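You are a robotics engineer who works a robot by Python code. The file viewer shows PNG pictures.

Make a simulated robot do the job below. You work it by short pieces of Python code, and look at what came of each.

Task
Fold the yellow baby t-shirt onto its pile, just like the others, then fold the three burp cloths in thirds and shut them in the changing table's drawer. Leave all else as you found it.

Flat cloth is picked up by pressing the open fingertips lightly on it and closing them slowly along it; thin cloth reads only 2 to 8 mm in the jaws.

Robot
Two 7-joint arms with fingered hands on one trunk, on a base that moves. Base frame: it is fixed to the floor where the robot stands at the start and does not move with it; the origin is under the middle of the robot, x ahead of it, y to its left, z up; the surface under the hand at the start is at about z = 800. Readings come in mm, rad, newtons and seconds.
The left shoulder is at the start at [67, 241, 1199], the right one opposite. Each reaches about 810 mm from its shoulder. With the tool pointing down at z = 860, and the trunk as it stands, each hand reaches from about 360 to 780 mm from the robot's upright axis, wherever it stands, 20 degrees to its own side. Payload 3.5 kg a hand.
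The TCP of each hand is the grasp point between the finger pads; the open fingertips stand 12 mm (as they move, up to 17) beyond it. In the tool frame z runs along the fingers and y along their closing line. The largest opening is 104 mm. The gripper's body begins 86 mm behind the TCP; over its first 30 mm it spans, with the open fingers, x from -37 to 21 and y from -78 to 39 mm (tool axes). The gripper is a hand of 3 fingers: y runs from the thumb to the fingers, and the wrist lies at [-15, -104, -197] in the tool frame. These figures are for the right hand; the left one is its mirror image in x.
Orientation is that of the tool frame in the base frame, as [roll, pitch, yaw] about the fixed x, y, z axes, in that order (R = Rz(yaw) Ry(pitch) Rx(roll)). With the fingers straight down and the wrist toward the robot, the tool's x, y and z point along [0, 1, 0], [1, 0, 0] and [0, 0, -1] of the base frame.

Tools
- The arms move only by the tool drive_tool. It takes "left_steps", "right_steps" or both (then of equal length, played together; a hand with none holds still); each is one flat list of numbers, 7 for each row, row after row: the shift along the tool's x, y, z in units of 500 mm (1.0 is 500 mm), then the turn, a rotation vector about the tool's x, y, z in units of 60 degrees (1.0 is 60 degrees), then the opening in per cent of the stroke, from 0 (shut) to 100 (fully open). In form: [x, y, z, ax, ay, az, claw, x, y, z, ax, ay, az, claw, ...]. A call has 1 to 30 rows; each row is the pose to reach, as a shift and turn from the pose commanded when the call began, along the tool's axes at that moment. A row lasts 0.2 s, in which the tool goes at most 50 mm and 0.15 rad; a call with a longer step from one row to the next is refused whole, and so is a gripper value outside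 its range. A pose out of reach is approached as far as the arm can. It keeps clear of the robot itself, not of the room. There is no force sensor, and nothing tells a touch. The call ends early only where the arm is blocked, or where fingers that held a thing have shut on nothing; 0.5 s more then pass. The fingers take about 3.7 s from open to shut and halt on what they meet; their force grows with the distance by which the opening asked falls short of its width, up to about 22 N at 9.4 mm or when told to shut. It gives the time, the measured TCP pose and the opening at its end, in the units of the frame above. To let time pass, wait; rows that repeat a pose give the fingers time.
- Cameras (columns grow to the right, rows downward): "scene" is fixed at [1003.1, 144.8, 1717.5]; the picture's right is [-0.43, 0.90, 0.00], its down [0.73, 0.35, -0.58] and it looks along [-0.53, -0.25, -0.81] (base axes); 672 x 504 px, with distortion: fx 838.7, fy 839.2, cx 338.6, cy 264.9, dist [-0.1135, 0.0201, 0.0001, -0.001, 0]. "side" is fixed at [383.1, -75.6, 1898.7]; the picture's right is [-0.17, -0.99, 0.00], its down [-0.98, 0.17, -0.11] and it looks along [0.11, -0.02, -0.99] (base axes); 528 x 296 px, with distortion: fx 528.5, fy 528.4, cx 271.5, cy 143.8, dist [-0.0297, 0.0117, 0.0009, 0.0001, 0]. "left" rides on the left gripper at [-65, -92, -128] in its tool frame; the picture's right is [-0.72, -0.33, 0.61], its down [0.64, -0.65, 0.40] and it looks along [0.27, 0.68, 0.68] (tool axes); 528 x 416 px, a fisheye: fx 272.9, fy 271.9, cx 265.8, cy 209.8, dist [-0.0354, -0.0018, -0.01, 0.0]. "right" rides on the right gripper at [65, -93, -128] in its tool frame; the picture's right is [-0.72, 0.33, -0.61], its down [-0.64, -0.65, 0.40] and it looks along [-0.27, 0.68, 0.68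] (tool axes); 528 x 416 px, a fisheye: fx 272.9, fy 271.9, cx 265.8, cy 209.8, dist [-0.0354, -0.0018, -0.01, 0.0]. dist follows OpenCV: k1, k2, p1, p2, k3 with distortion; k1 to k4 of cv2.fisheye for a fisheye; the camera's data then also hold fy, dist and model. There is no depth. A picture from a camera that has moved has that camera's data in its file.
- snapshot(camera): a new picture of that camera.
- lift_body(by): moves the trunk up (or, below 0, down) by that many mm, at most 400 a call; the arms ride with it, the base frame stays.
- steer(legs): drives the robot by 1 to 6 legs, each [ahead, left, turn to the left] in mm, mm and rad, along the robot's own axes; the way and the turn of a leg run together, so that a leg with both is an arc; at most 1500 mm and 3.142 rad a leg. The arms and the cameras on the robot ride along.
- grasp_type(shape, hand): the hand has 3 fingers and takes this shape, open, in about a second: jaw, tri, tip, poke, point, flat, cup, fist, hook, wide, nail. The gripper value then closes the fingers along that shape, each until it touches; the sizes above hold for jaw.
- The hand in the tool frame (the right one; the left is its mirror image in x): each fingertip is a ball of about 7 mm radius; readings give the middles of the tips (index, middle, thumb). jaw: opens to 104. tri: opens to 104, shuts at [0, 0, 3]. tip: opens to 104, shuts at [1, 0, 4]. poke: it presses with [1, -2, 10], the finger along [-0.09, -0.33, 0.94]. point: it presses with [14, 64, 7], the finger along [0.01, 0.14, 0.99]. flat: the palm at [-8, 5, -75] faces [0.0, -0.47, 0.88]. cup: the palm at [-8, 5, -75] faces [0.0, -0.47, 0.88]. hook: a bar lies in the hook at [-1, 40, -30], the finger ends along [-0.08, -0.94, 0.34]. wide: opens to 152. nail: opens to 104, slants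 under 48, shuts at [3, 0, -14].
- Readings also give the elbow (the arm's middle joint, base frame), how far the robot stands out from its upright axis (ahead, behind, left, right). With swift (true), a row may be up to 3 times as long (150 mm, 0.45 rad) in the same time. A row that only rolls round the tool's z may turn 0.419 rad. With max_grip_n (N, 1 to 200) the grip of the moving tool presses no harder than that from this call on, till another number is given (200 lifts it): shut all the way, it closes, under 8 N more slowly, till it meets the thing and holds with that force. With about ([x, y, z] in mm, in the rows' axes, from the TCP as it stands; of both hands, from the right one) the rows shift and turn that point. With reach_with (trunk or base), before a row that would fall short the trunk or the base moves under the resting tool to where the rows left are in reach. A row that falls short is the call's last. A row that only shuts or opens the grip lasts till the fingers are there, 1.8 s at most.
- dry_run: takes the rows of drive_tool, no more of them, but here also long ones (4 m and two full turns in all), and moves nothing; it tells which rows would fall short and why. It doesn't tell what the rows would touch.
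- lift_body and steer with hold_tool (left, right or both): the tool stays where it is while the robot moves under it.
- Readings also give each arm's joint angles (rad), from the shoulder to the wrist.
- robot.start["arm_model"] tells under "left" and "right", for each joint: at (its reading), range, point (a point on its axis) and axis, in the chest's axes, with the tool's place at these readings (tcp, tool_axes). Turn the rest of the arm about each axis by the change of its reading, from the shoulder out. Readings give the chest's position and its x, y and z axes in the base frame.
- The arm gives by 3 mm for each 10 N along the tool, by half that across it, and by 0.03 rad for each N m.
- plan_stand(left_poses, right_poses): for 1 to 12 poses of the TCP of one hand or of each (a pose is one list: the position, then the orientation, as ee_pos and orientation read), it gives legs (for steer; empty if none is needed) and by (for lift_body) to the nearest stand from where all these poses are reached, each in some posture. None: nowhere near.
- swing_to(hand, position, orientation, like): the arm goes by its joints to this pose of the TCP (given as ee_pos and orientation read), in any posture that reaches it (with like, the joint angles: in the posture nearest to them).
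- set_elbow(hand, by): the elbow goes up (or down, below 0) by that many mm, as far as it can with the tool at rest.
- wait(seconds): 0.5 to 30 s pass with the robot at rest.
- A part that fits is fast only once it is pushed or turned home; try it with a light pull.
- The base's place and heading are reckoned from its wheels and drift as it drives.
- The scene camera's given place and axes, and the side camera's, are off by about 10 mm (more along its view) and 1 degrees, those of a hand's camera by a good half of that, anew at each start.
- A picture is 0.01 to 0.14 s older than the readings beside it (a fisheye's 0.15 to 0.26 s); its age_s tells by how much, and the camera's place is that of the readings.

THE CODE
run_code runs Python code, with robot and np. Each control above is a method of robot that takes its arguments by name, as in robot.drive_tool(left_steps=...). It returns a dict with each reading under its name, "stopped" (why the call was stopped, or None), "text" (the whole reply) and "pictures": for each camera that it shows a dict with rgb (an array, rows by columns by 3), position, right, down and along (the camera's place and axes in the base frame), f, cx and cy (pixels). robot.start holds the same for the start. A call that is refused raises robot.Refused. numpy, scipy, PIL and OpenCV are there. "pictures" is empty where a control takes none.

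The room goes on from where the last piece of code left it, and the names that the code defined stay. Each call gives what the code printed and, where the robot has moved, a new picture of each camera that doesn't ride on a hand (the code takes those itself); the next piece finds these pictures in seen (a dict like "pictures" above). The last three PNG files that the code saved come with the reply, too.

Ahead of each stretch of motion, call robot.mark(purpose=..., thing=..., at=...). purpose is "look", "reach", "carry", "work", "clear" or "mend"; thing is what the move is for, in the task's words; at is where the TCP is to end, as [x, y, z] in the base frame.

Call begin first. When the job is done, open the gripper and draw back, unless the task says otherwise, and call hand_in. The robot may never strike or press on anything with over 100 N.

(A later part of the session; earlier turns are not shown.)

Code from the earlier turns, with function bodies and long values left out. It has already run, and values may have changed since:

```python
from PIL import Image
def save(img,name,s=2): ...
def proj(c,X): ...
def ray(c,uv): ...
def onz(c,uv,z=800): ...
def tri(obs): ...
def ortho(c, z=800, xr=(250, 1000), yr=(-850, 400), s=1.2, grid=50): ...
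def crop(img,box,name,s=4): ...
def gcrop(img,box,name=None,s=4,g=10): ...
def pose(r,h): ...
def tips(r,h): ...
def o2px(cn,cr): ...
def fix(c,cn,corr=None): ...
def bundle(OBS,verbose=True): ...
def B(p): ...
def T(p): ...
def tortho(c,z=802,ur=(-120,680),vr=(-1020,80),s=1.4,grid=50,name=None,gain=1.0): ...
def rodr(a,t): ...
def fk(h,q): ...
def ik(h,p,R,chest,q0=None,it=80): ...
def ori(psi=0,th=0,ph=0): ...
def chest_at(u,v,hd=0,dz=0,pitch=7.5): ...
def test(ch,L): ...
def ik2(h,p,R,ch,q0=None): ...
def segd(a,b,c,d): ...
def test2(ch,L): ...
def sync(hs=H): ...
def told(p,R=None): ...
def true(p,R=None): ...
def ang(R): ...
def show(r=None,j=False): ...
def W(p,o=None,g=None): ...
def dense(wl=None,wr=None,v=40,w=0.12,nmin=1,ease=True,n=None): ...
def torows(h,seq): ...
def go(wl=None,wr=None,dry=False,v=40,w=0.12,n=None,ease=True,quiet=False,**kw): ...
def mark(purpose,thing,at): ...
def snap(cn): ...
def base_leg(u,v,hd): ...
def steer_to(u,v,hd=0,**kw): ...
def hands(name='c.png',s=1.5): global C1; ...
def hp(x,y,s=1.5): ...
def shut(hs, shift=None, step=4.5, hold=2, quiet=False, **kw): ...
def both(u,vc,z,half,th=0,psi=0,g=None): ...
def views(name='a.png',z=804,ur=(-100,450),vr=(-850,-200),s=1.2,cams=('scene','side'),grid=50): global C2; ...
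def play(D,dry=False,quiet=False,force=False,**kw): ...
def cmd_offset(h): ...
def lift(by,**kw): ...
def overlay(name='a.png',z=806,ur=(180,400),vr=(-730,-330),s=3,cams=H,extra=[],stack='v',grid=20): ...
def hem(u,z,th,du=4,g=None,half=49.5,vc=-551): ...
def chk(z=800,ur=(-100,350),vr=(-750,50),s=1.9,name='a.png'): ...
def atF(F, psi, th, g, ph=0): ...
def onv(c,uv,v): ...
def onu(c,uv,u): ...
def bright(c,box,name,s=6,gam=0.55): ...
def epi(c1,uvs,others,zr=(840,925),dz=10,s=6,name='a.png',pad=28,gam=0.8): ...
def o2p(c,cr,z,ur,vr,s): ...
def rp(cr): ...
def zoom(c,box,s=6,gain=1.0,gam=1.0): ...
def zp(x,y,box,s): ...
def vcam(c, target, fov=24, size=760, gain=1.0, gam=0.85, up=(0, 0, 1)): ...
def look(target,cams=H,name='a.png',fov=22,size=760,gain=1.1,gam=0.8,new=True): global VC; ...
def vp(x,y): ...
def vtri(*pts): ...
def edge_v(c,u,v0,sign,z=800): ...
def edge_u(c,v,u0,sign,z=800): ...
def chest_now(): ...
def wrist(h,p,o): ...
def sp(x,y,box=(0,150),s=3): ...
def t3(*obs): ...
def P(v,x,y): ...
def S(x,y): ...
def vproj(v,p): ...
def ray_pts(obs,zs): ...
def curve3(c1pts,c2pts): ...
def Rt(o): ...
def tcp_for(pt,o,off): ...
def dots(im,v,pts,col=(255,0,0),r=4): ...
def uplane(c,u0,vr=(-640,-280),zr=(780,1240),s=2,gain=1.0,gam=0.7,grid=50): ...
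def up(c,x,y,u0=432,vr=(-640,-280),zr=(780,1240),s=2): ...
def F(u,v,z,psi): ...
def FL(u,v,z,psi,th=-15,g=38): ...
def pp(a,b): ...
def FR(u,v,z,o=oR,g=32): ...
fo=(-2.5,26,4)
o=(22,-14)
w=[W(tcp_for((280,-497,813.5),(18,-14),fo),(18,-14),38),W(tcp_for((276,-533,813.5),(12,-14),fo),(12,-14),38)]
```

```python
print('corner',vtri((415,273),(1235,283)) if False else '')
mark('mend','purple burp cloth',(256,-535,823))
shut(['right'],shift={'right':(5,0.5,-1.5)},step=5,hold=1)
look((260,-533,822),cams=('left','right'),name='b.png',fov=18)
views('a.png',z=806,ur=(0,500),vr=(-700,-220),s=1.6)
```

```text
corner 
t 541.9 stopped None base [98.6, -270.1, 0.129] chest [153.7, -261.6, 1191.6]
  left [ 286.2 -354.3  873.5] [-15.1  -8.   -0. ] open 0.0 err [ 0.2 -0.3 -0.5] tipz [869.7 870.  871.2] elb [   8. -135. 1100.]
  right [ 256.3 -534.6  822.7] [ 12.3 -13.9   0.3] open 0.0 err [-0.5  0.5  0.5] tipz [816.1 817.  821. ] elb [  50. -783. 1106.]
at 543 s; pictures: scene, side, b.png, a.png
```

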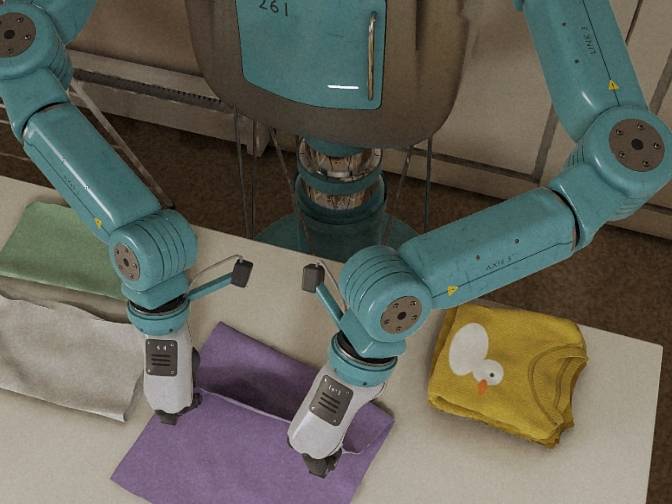

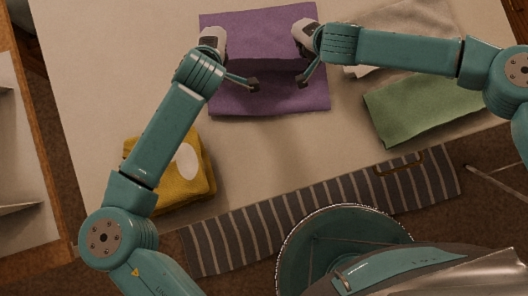

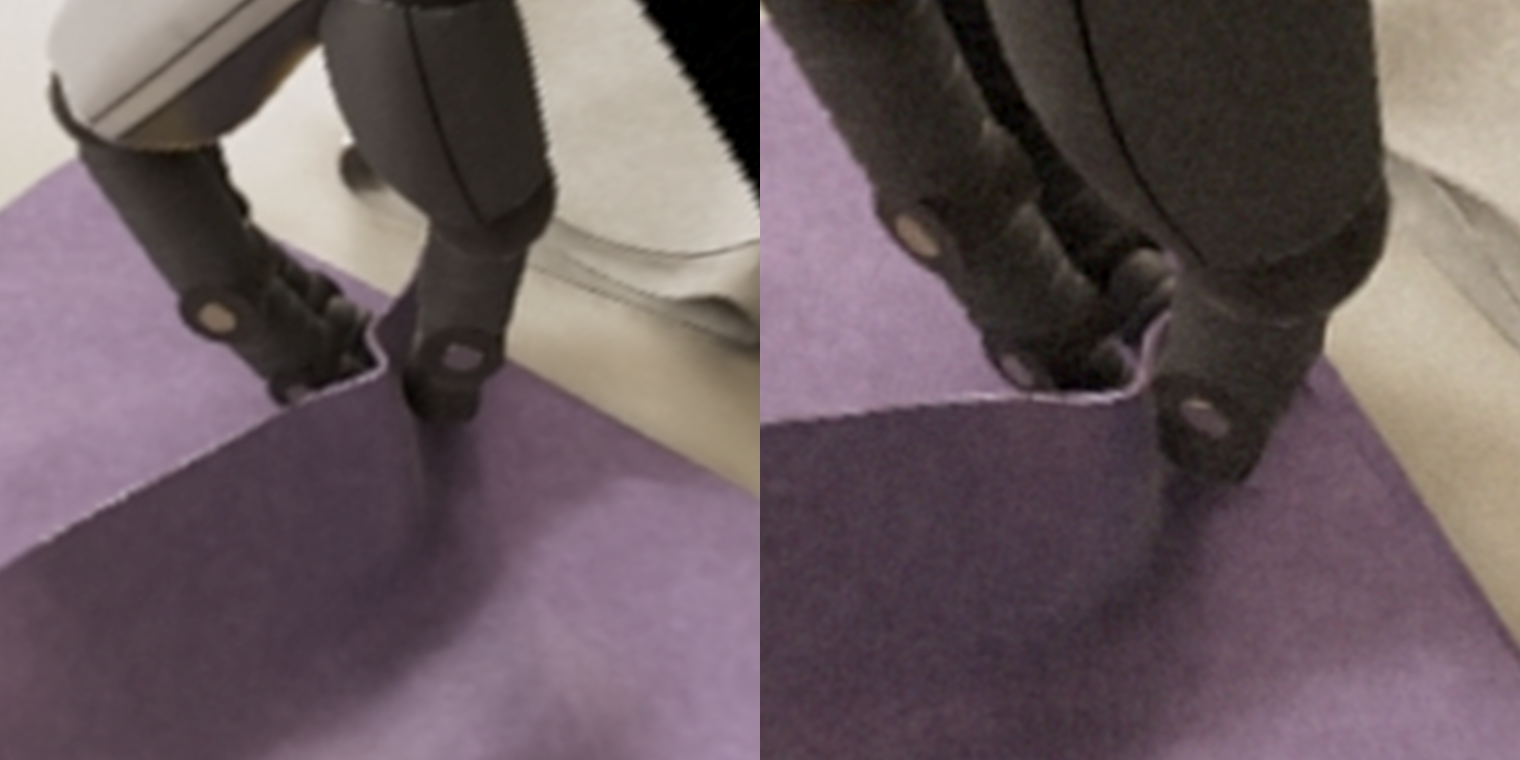

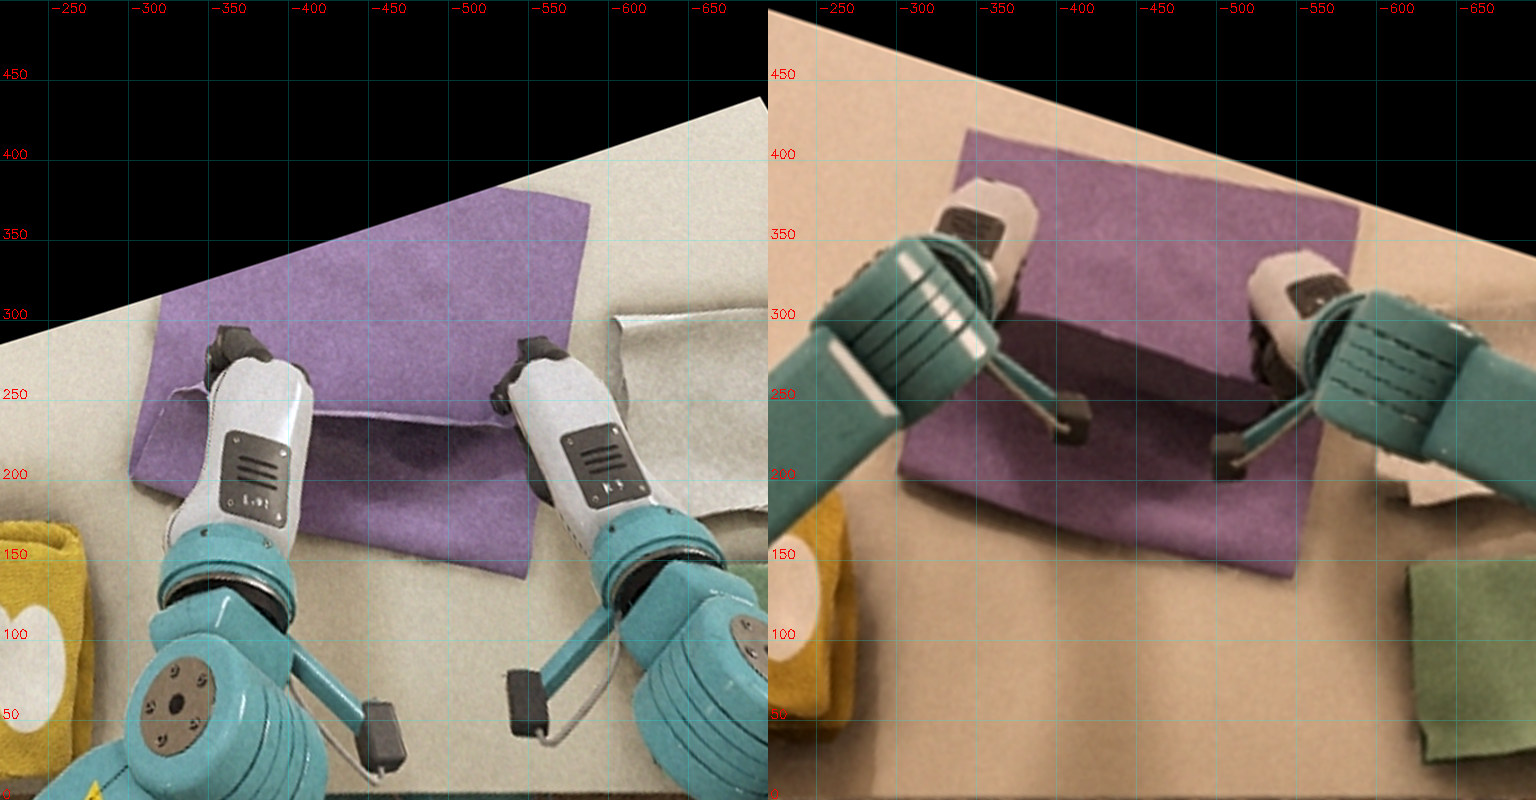

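```python
for th,zz,uu in [(0,915,75),(-6,915,75),(-10,915,65),(-12,900,55),(0,930,80)]:
    wl=[W((268,-356,893),(-15,-8)),W((190,-360,zz+10),(-15,th/2-4)),W((uu+25,-364,zz+3),(-15,th)),W((uu,-366,zz),(-15,th))]
    wr=[W((226,-539,885),(12,-10)),W((165,-546,zz+10),(12,th/2-4)),W((uu+22,-552,zz+3),(12,th)),W((uu,-554,zz),(12,th))]
    print(th,zz,uu); go(wl,wr,dry=True,v=28)
```

```text
0 915 75
11 rows: every row is in reach
-6 915 75
11 rows: every row is in reach
-10 915 65
12 rows: every row is in reach
-12 900 55
12 rows: every row is in reach
0 930 80
11 rows: every row is in reach
at 543 s; pictures: scene, side
```

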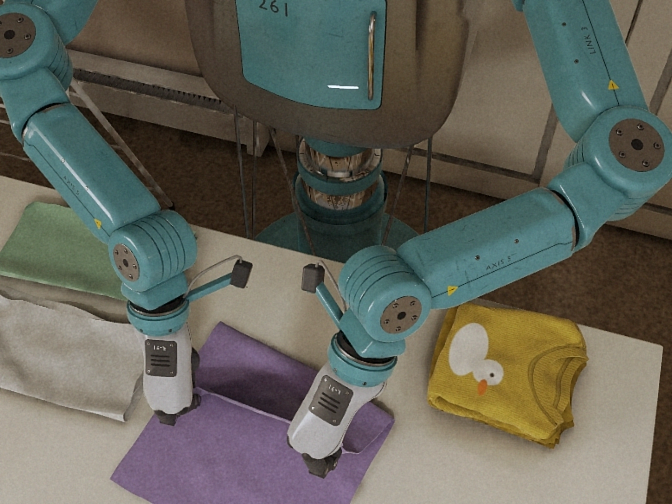

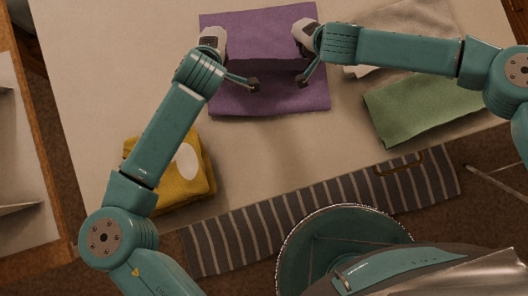

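```python
th,zz,uu=-2,912,80
wl=[W((268,-356,893),(-15,-8)),W((190,-360,zz+10),(-14,-5)),W((uu+25,-364,zz+3),(-12,th)),W((uu,-366,zz),(-12,th))]
wr=[W((226,-539,885),(12,-10)),W((165,-546,zz+10),(12,-5)),W((uu+22,-552,zz+3),(12,th)),W((uu,-554,zz),(12,th))]
mark('mend','purple burp cloth',(uu,-460,zz))
go(wl,wr,v=[28,28,24,16])
views('a.png',z=804,ur=(0,500),vr=(-700,-220),s=1.6)
hands()
```

```text
t 545.7 stopped None base [98.6, -270.1, 0.129] chest [153.8, -261.6, 1191.0]
  left [  79.4 -365.8  912. ] [-12.   -2.2   0.2] open 0.0 err [-0.6  0.2  0. ] tipz [908.3 908.5 909.2] elb [ -61.  -57. 1099.]
  right [  80.  -554.4  911.9] [11.9 -2.3  0.3] open 0.0 err [-0.  -0.4 -0.1] tipz [908.2 907.2 908.3] elb [  41. -864. 1140.]
at 546 s; pictures: scene, side, a.png, c.png
```

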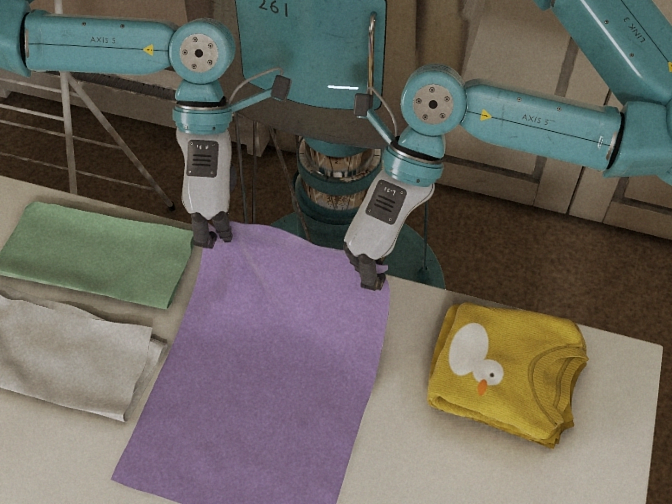

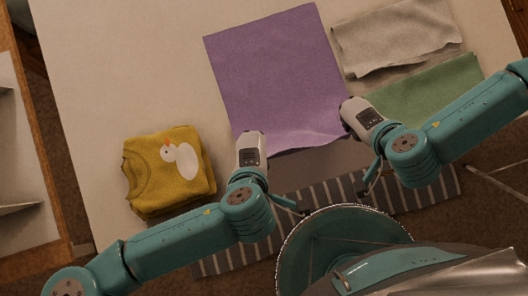

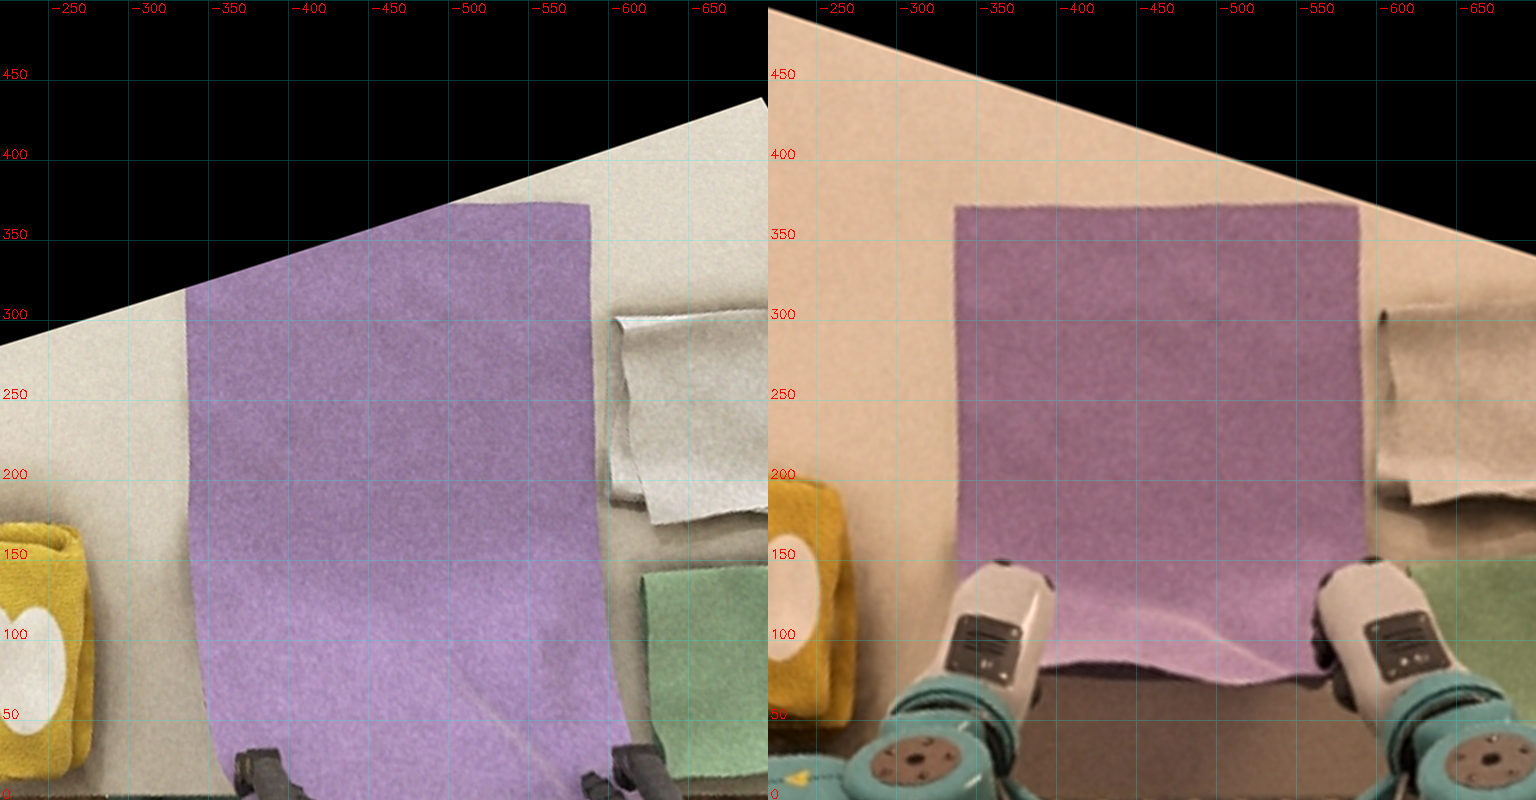

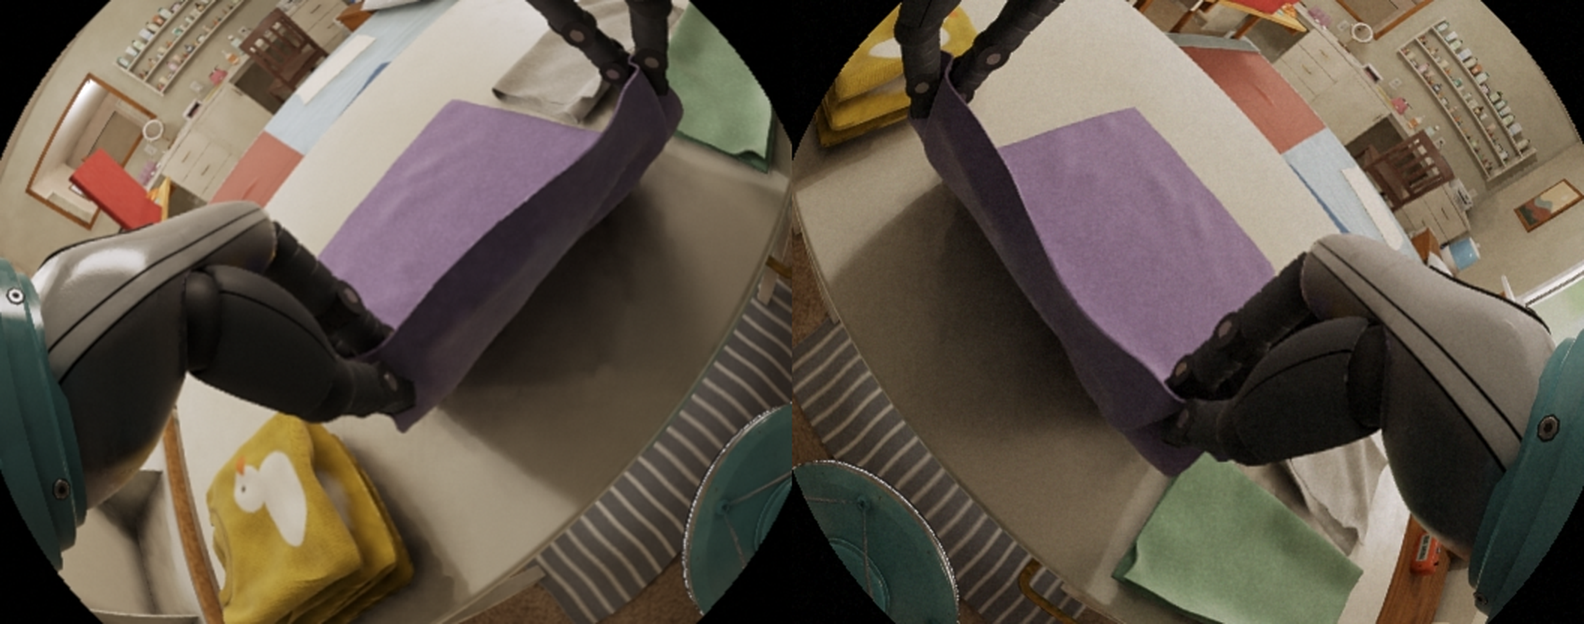

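```python
CC={c:snap(c) for c in ['left','right','scene','side']}
look((80,-366,908),cams=(CC['right'],CC['left']),name='a.png',fov=16); VL=VC
look((80,-554,908),cams=(CC['left'],CC['right']),name='b.png',fov=16); VR=VC
i1,v1=vcam(CC['scene'],(80,-366,908),4,760,1.3,0.8,up=(0,0,1)); i2,v2=vcam(CC['scene'],(80,-554,908),4,760,1.3,0.8,up=(0,0,1))
Image.fromarray(np.hstack([i2,i1])).save('c.png')
```

```text
at 546 s; pictures: a.png, b.png, c.png
```

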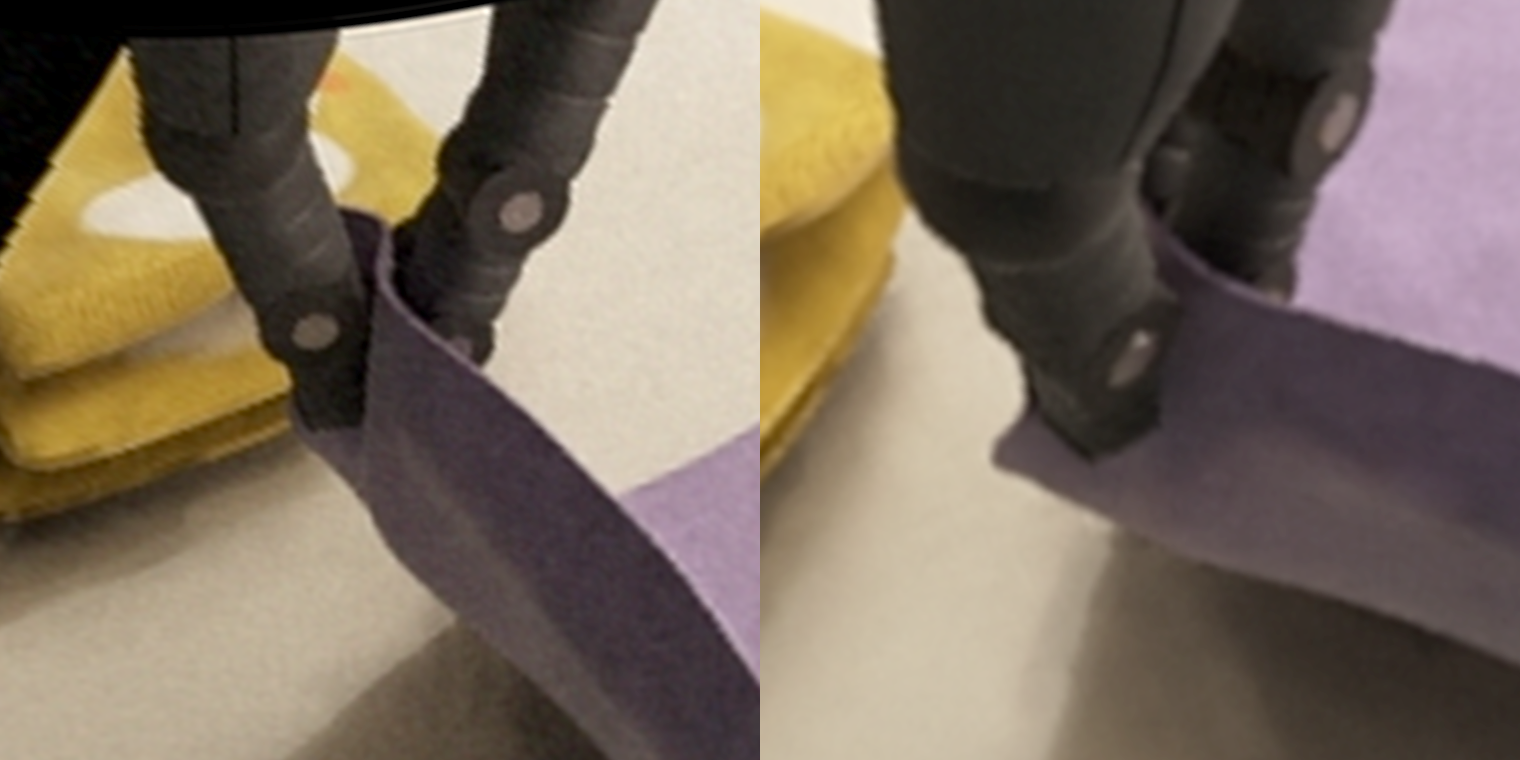

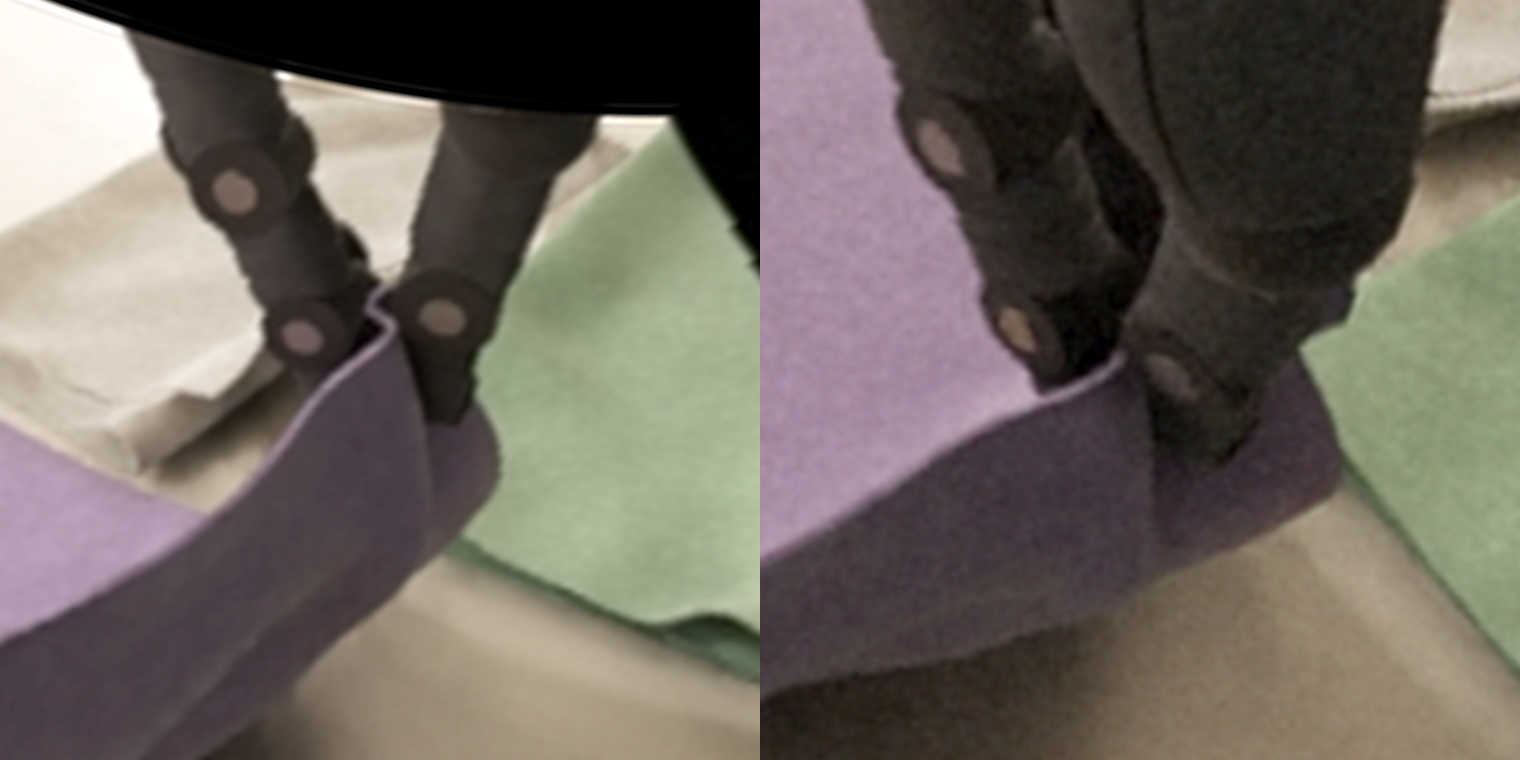

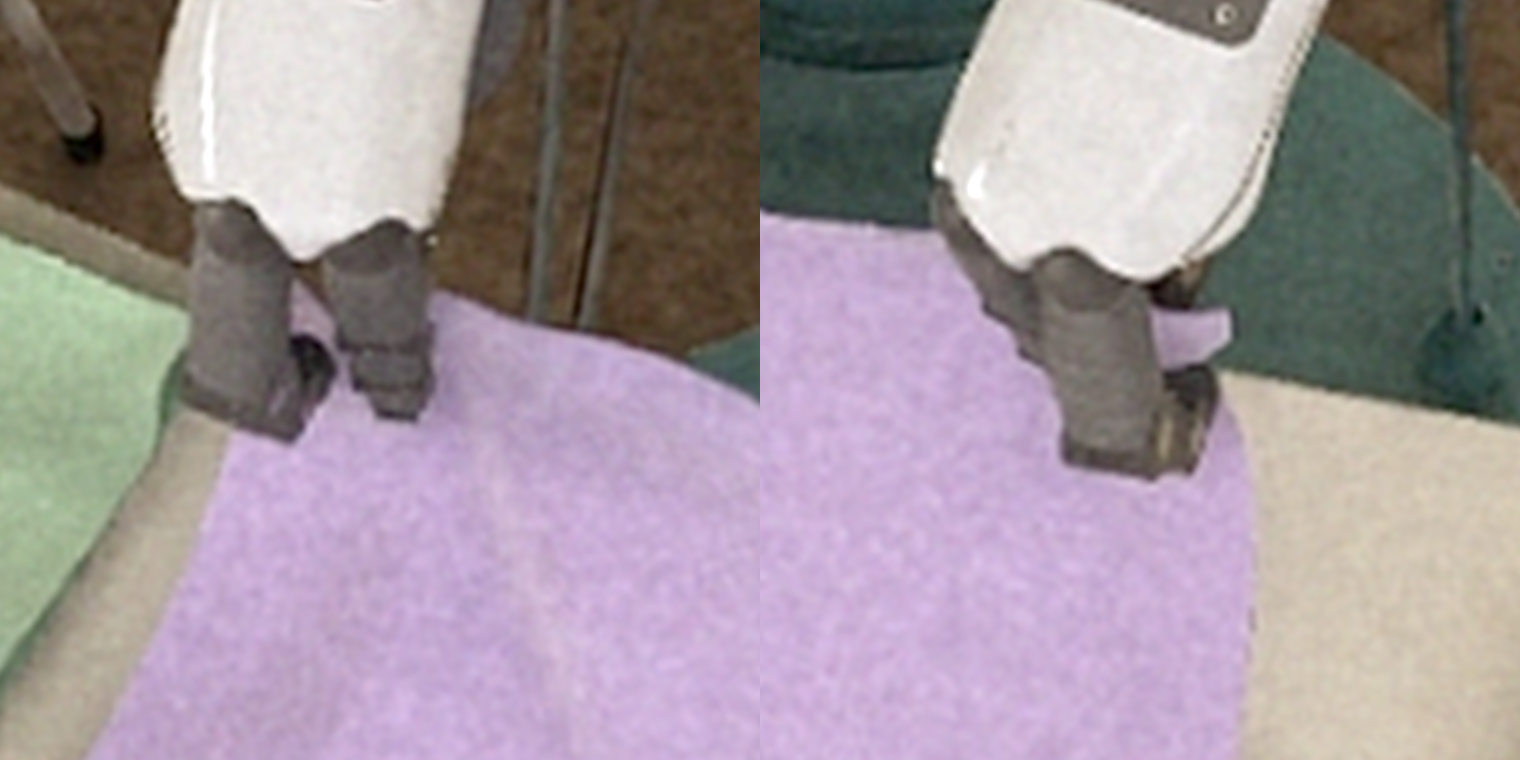

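```python
wl=[W((125,-367,908),(-12,-6)),W((169,-368,890),(-12,-12)),W((197,-368,864),(-12,-16)),W((209,-368,841),(-12,-18))]
wr=[W((128,-555,910),(11,-6)),W((173,-556,893),(10,-12)),W((202,-556,866),(9,-16)),W((214,-556,842),(9,-18))]
mark('work','purple burp cloth',(212,-462,841))
go(wl,wr,v=[24,24,20,14])
views('a.png',z=808,ur=(0,420),vr=(-660,-270),s=1.9)
look((200,-462,820),cams=('left','right'),name='b.png',fov=38)
```

```text
t 548.1 stopped None base [98.6, -270.1, 0.129] chest [153.6, -261.6, 1191.3]
  left [ 208.9 -368.3  840.7] [-12.1 -17.7   0.1] open 0.0 err [-0.1 -0.3 -0.3] tipz [836.2 837.2 839.4] elb [  -0. -128. 1087.]
  right [ 214.3 -556.1  842. ] [  9.1 -17.8   0.1] open 0.0 err [ 0.3 -0.1  0. ] tipz [838.1 837.  840.7] elb [  48. -819. 1118.]
at 548 s; pictures: scene, side, a.png, b.png
```

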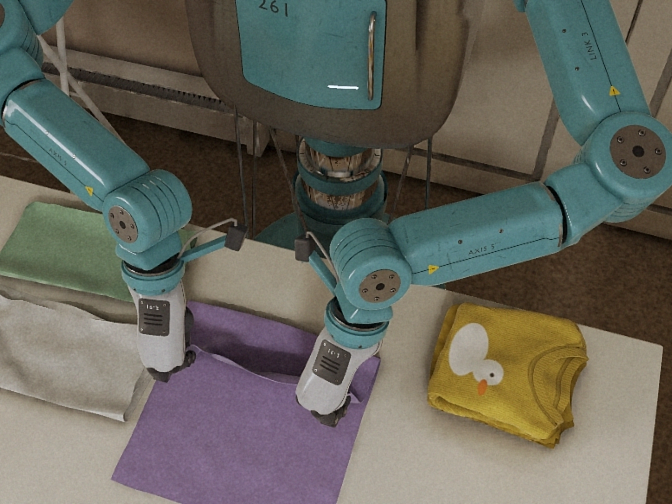

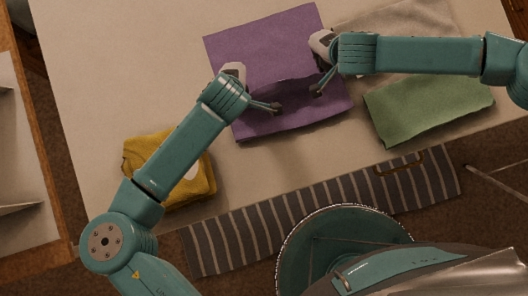

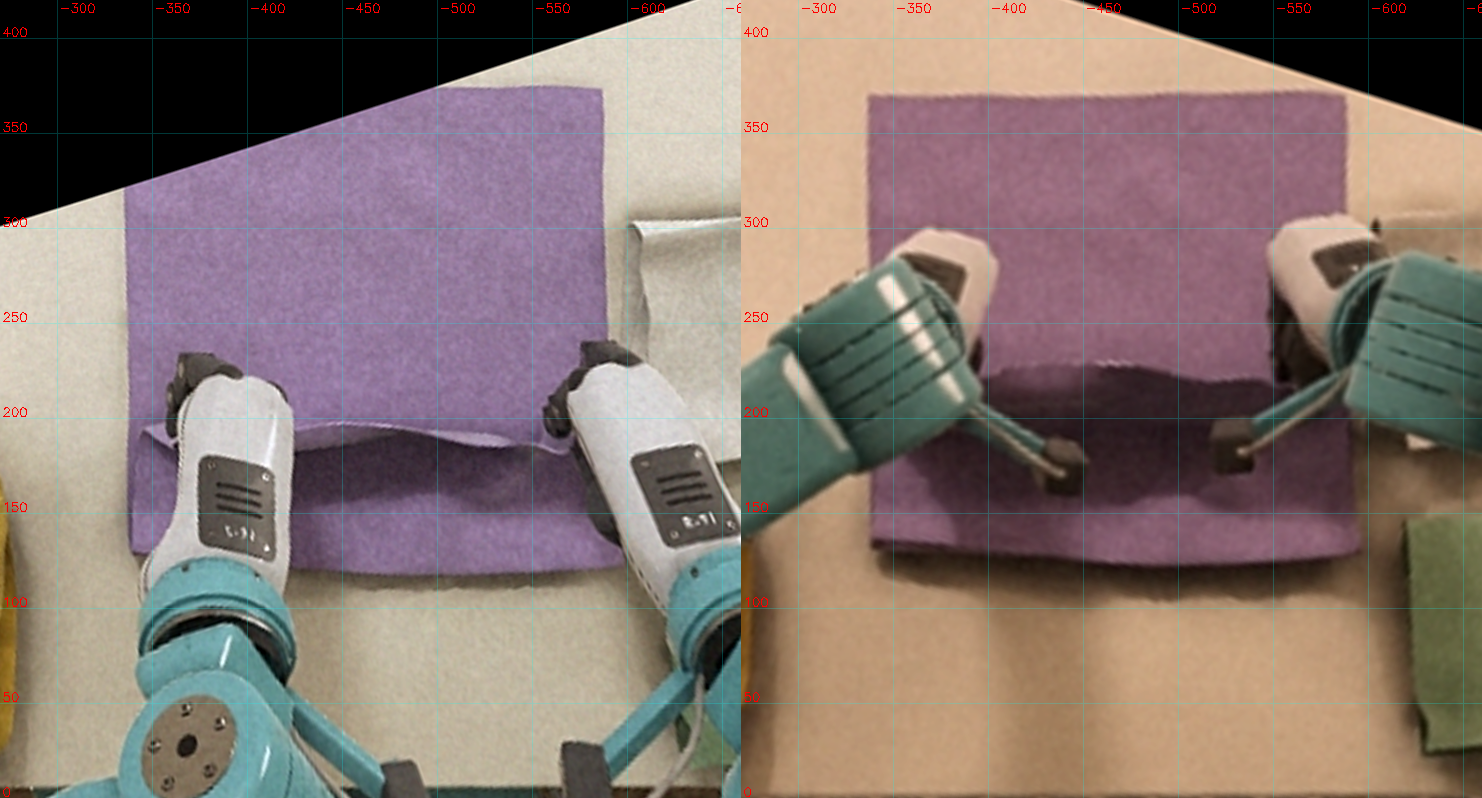

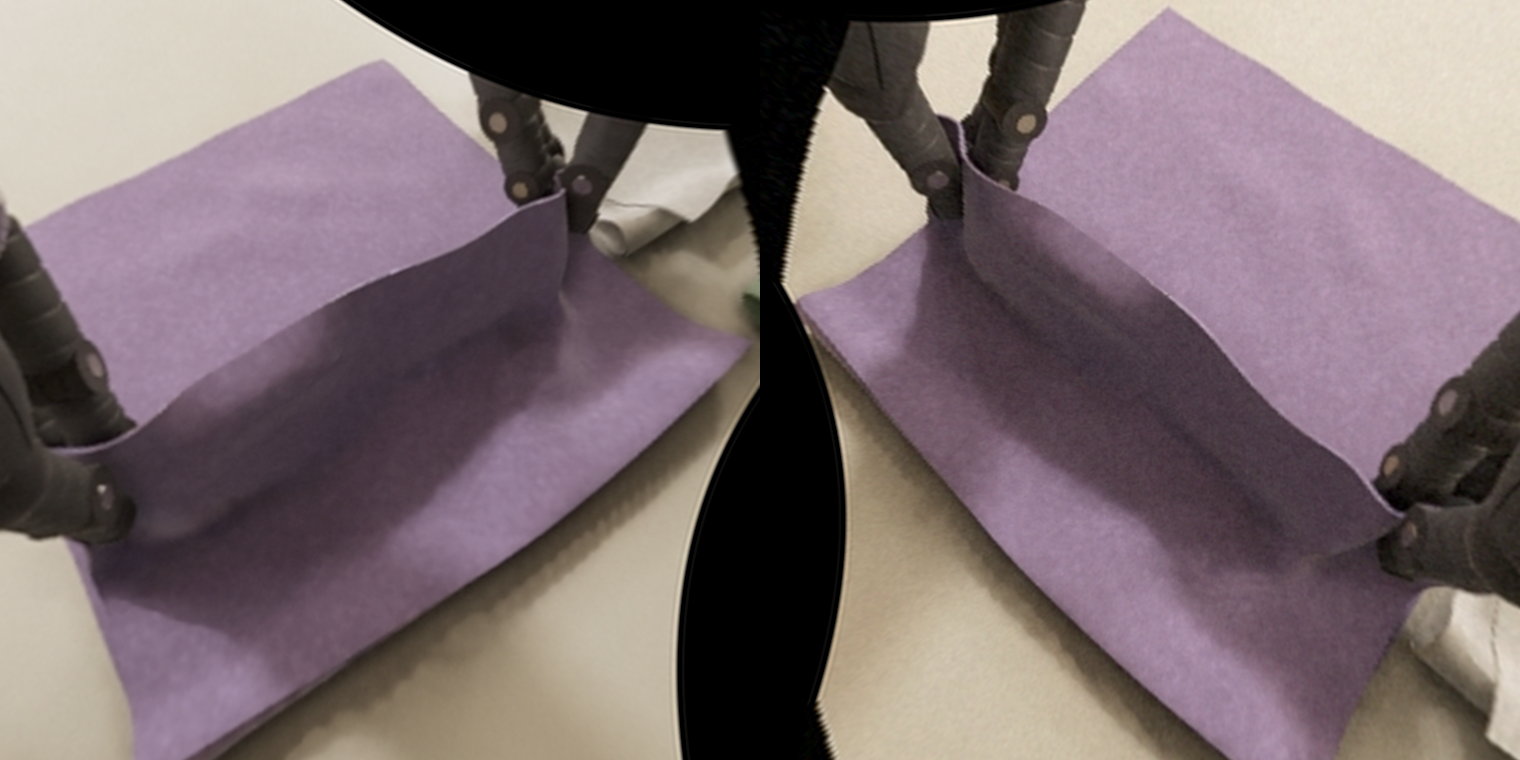

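```python
sc=C2['scene']
def ortho_px(c,u,v,z): return proj(c,B(np.array([u,v,z],float)))
px=ortho_px(sc,420-430/1.9,-270-140/1.9,808)
for z in [835,845,855]: print(z,np.round(T(onz(sc,px,z))))
CC={c:snap(c) for c in ['left','right','scene','side']}
i1,v1=vcam(CC['scene'],(190,-345,825),5,760,1.3,0.8,up=(1,0,0)); i2,v2=vcam(CC['scene'],(190,-580,825),5,760,1.3,0.8,up=(1,0,0))
Image.fromarray(np.hstack([i1,i2])).save('c.png')
look((185,-345,825),cams=(CC['left'],CC['right']),name='a.png',fov=22); VL=VC
look((185,-580,825),cams=(CC['left'],CC['right']),name='b.png',fov=22); VR=VC
```

```text
835 [[ 207. -341.  835.]]
845 [[ 211. -339.  845.]]
855 [[ 216. -338.  855.]]
at 548 s; pictures: c.png, a.png, b.png
```

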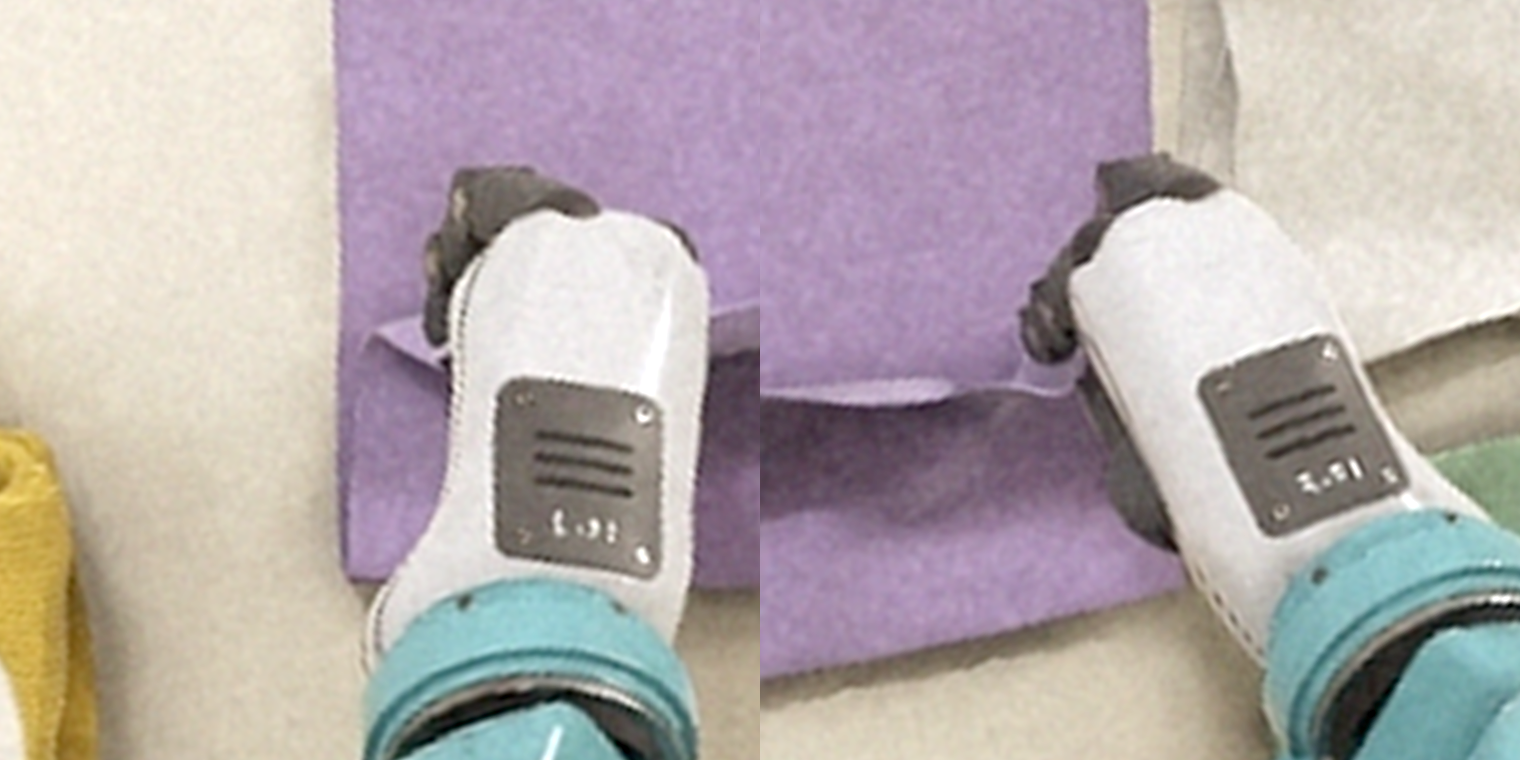

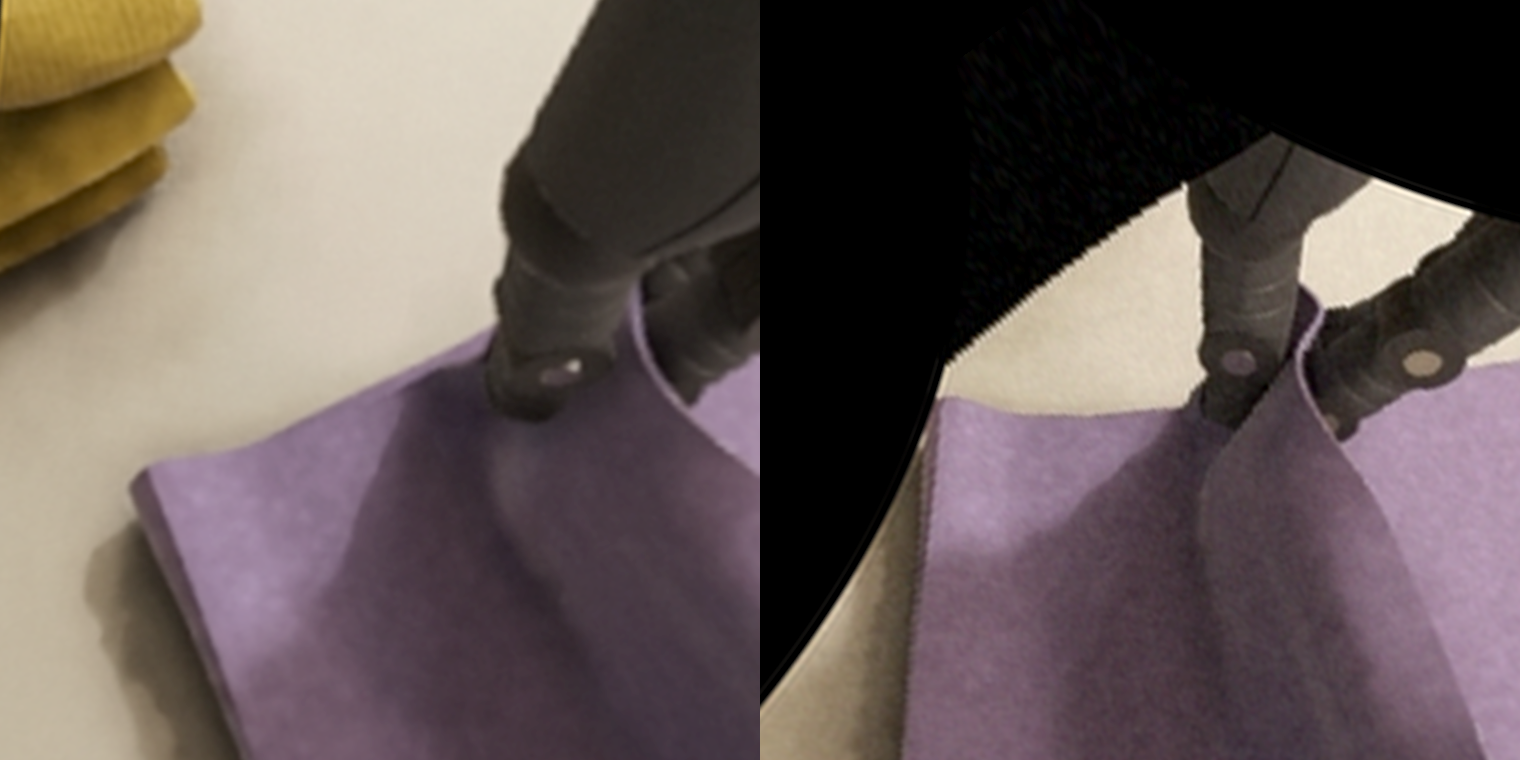

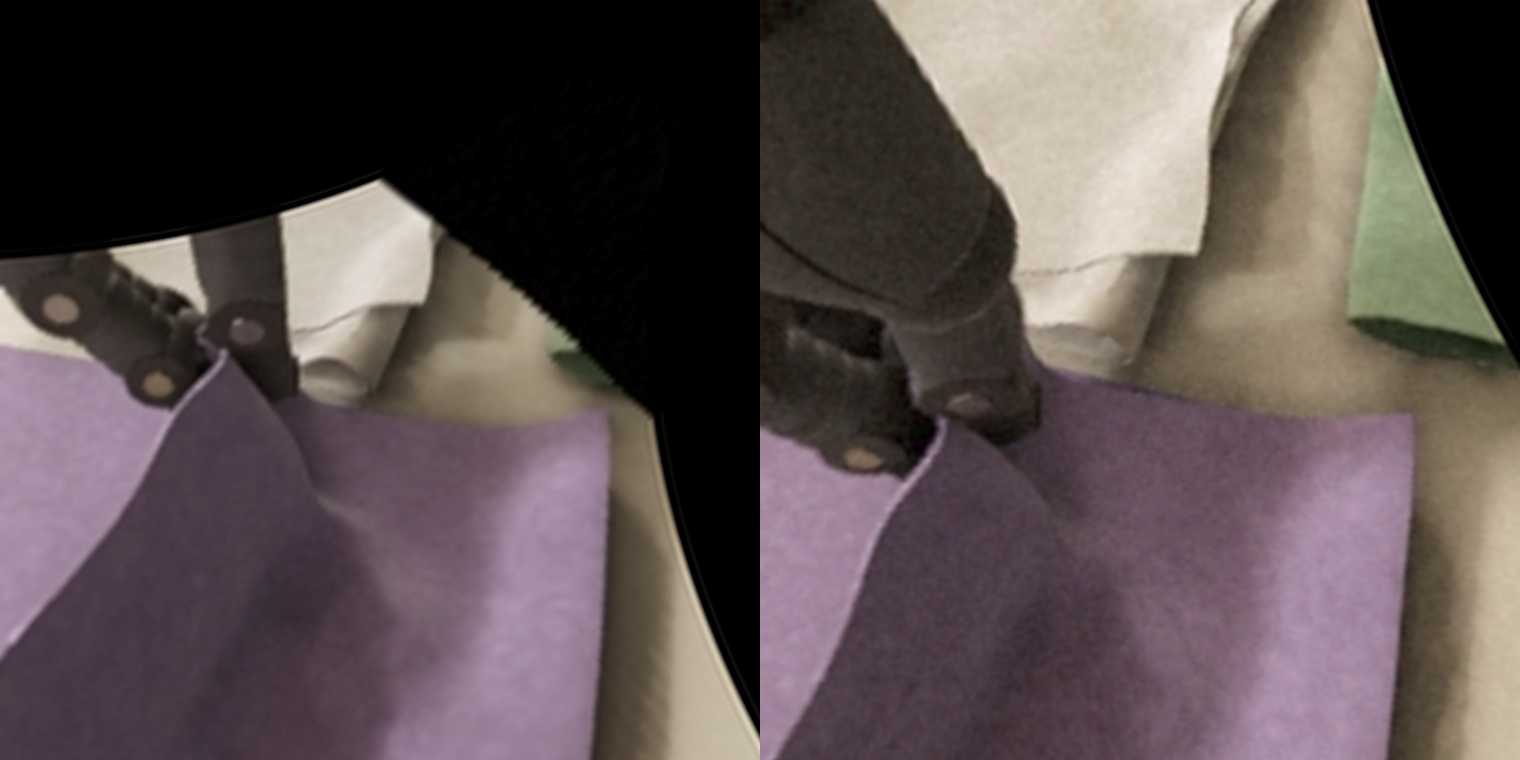

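```python
for th in (-32,-28,-24):
    wl=[W((212,-368,827),(-12,th))]; wr=[W((218,-556,827),(9,th))]
    if go(wl,wr,dry=True,v=8): break
print(th)
mark('work','purple burp cloth',(215,-462,827))
go(wl,wr,v=8,w=0.09)
mark('clear','purple burp cloth',(218,-462,828))
go([W((214,-368,829),(-12,th),22)],[W((220,-556,829),(9,th),22)],ease=False)
CC={c:snap(c) for c in ['left','right']}
look((215,-366,822),cams=(CC['right'],CC['left']),name='a.png',fov=18); VL=VC
look((220,-556,822),cams=(CC['left'],CC['right']),name='b.png',fov=18); VR=VC
views('c.png',z=808,ur=(0,420),vr=(-660,-270),s=1.9)
```

```text
4 rows: every row is in reach
-32
t 549.5 stopped None base [98.6, -270.1, 0.129] chest [153.7, -261.6, 1191.3]
  left [ 211.7 -368.2  827.7] [-12.  -32.1   0. ] open 0.0 err [-0.3 -0.2  0.7] tipz [822.9 824.4 827.8] elb [  23. -173. 1087.]
  right [ 217.9 -555.9  826.9] [  9.1 -32.    0.2] open 0.0 err [-0.1  0.1 -0.1] tipz [823.  820.4 827.3] elb [  50. -770. 1108.]
t 551.4 stopped None base [98.6, -270.1, 0.129] chest [153.8, -261.6, 1191.3]
  left [ 213.9 -367.8  828.8] [-12. -32.   0.] open 20.9 err [-0.1  0.2 -0.2] tipz [815.5 815.8 836.1] elb [  24. -174. 1087.]
  right [ 219.5 -555.6  828.8] [  9.1 -31.9   0.2] open 21.6 err [-0.5  0.4 -0.2] tipz [816.6 816.2 836.7] elb [  50. -769. 1109.]
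at 552 s; pictures: scene, side, a.png, b.png, c.png
```

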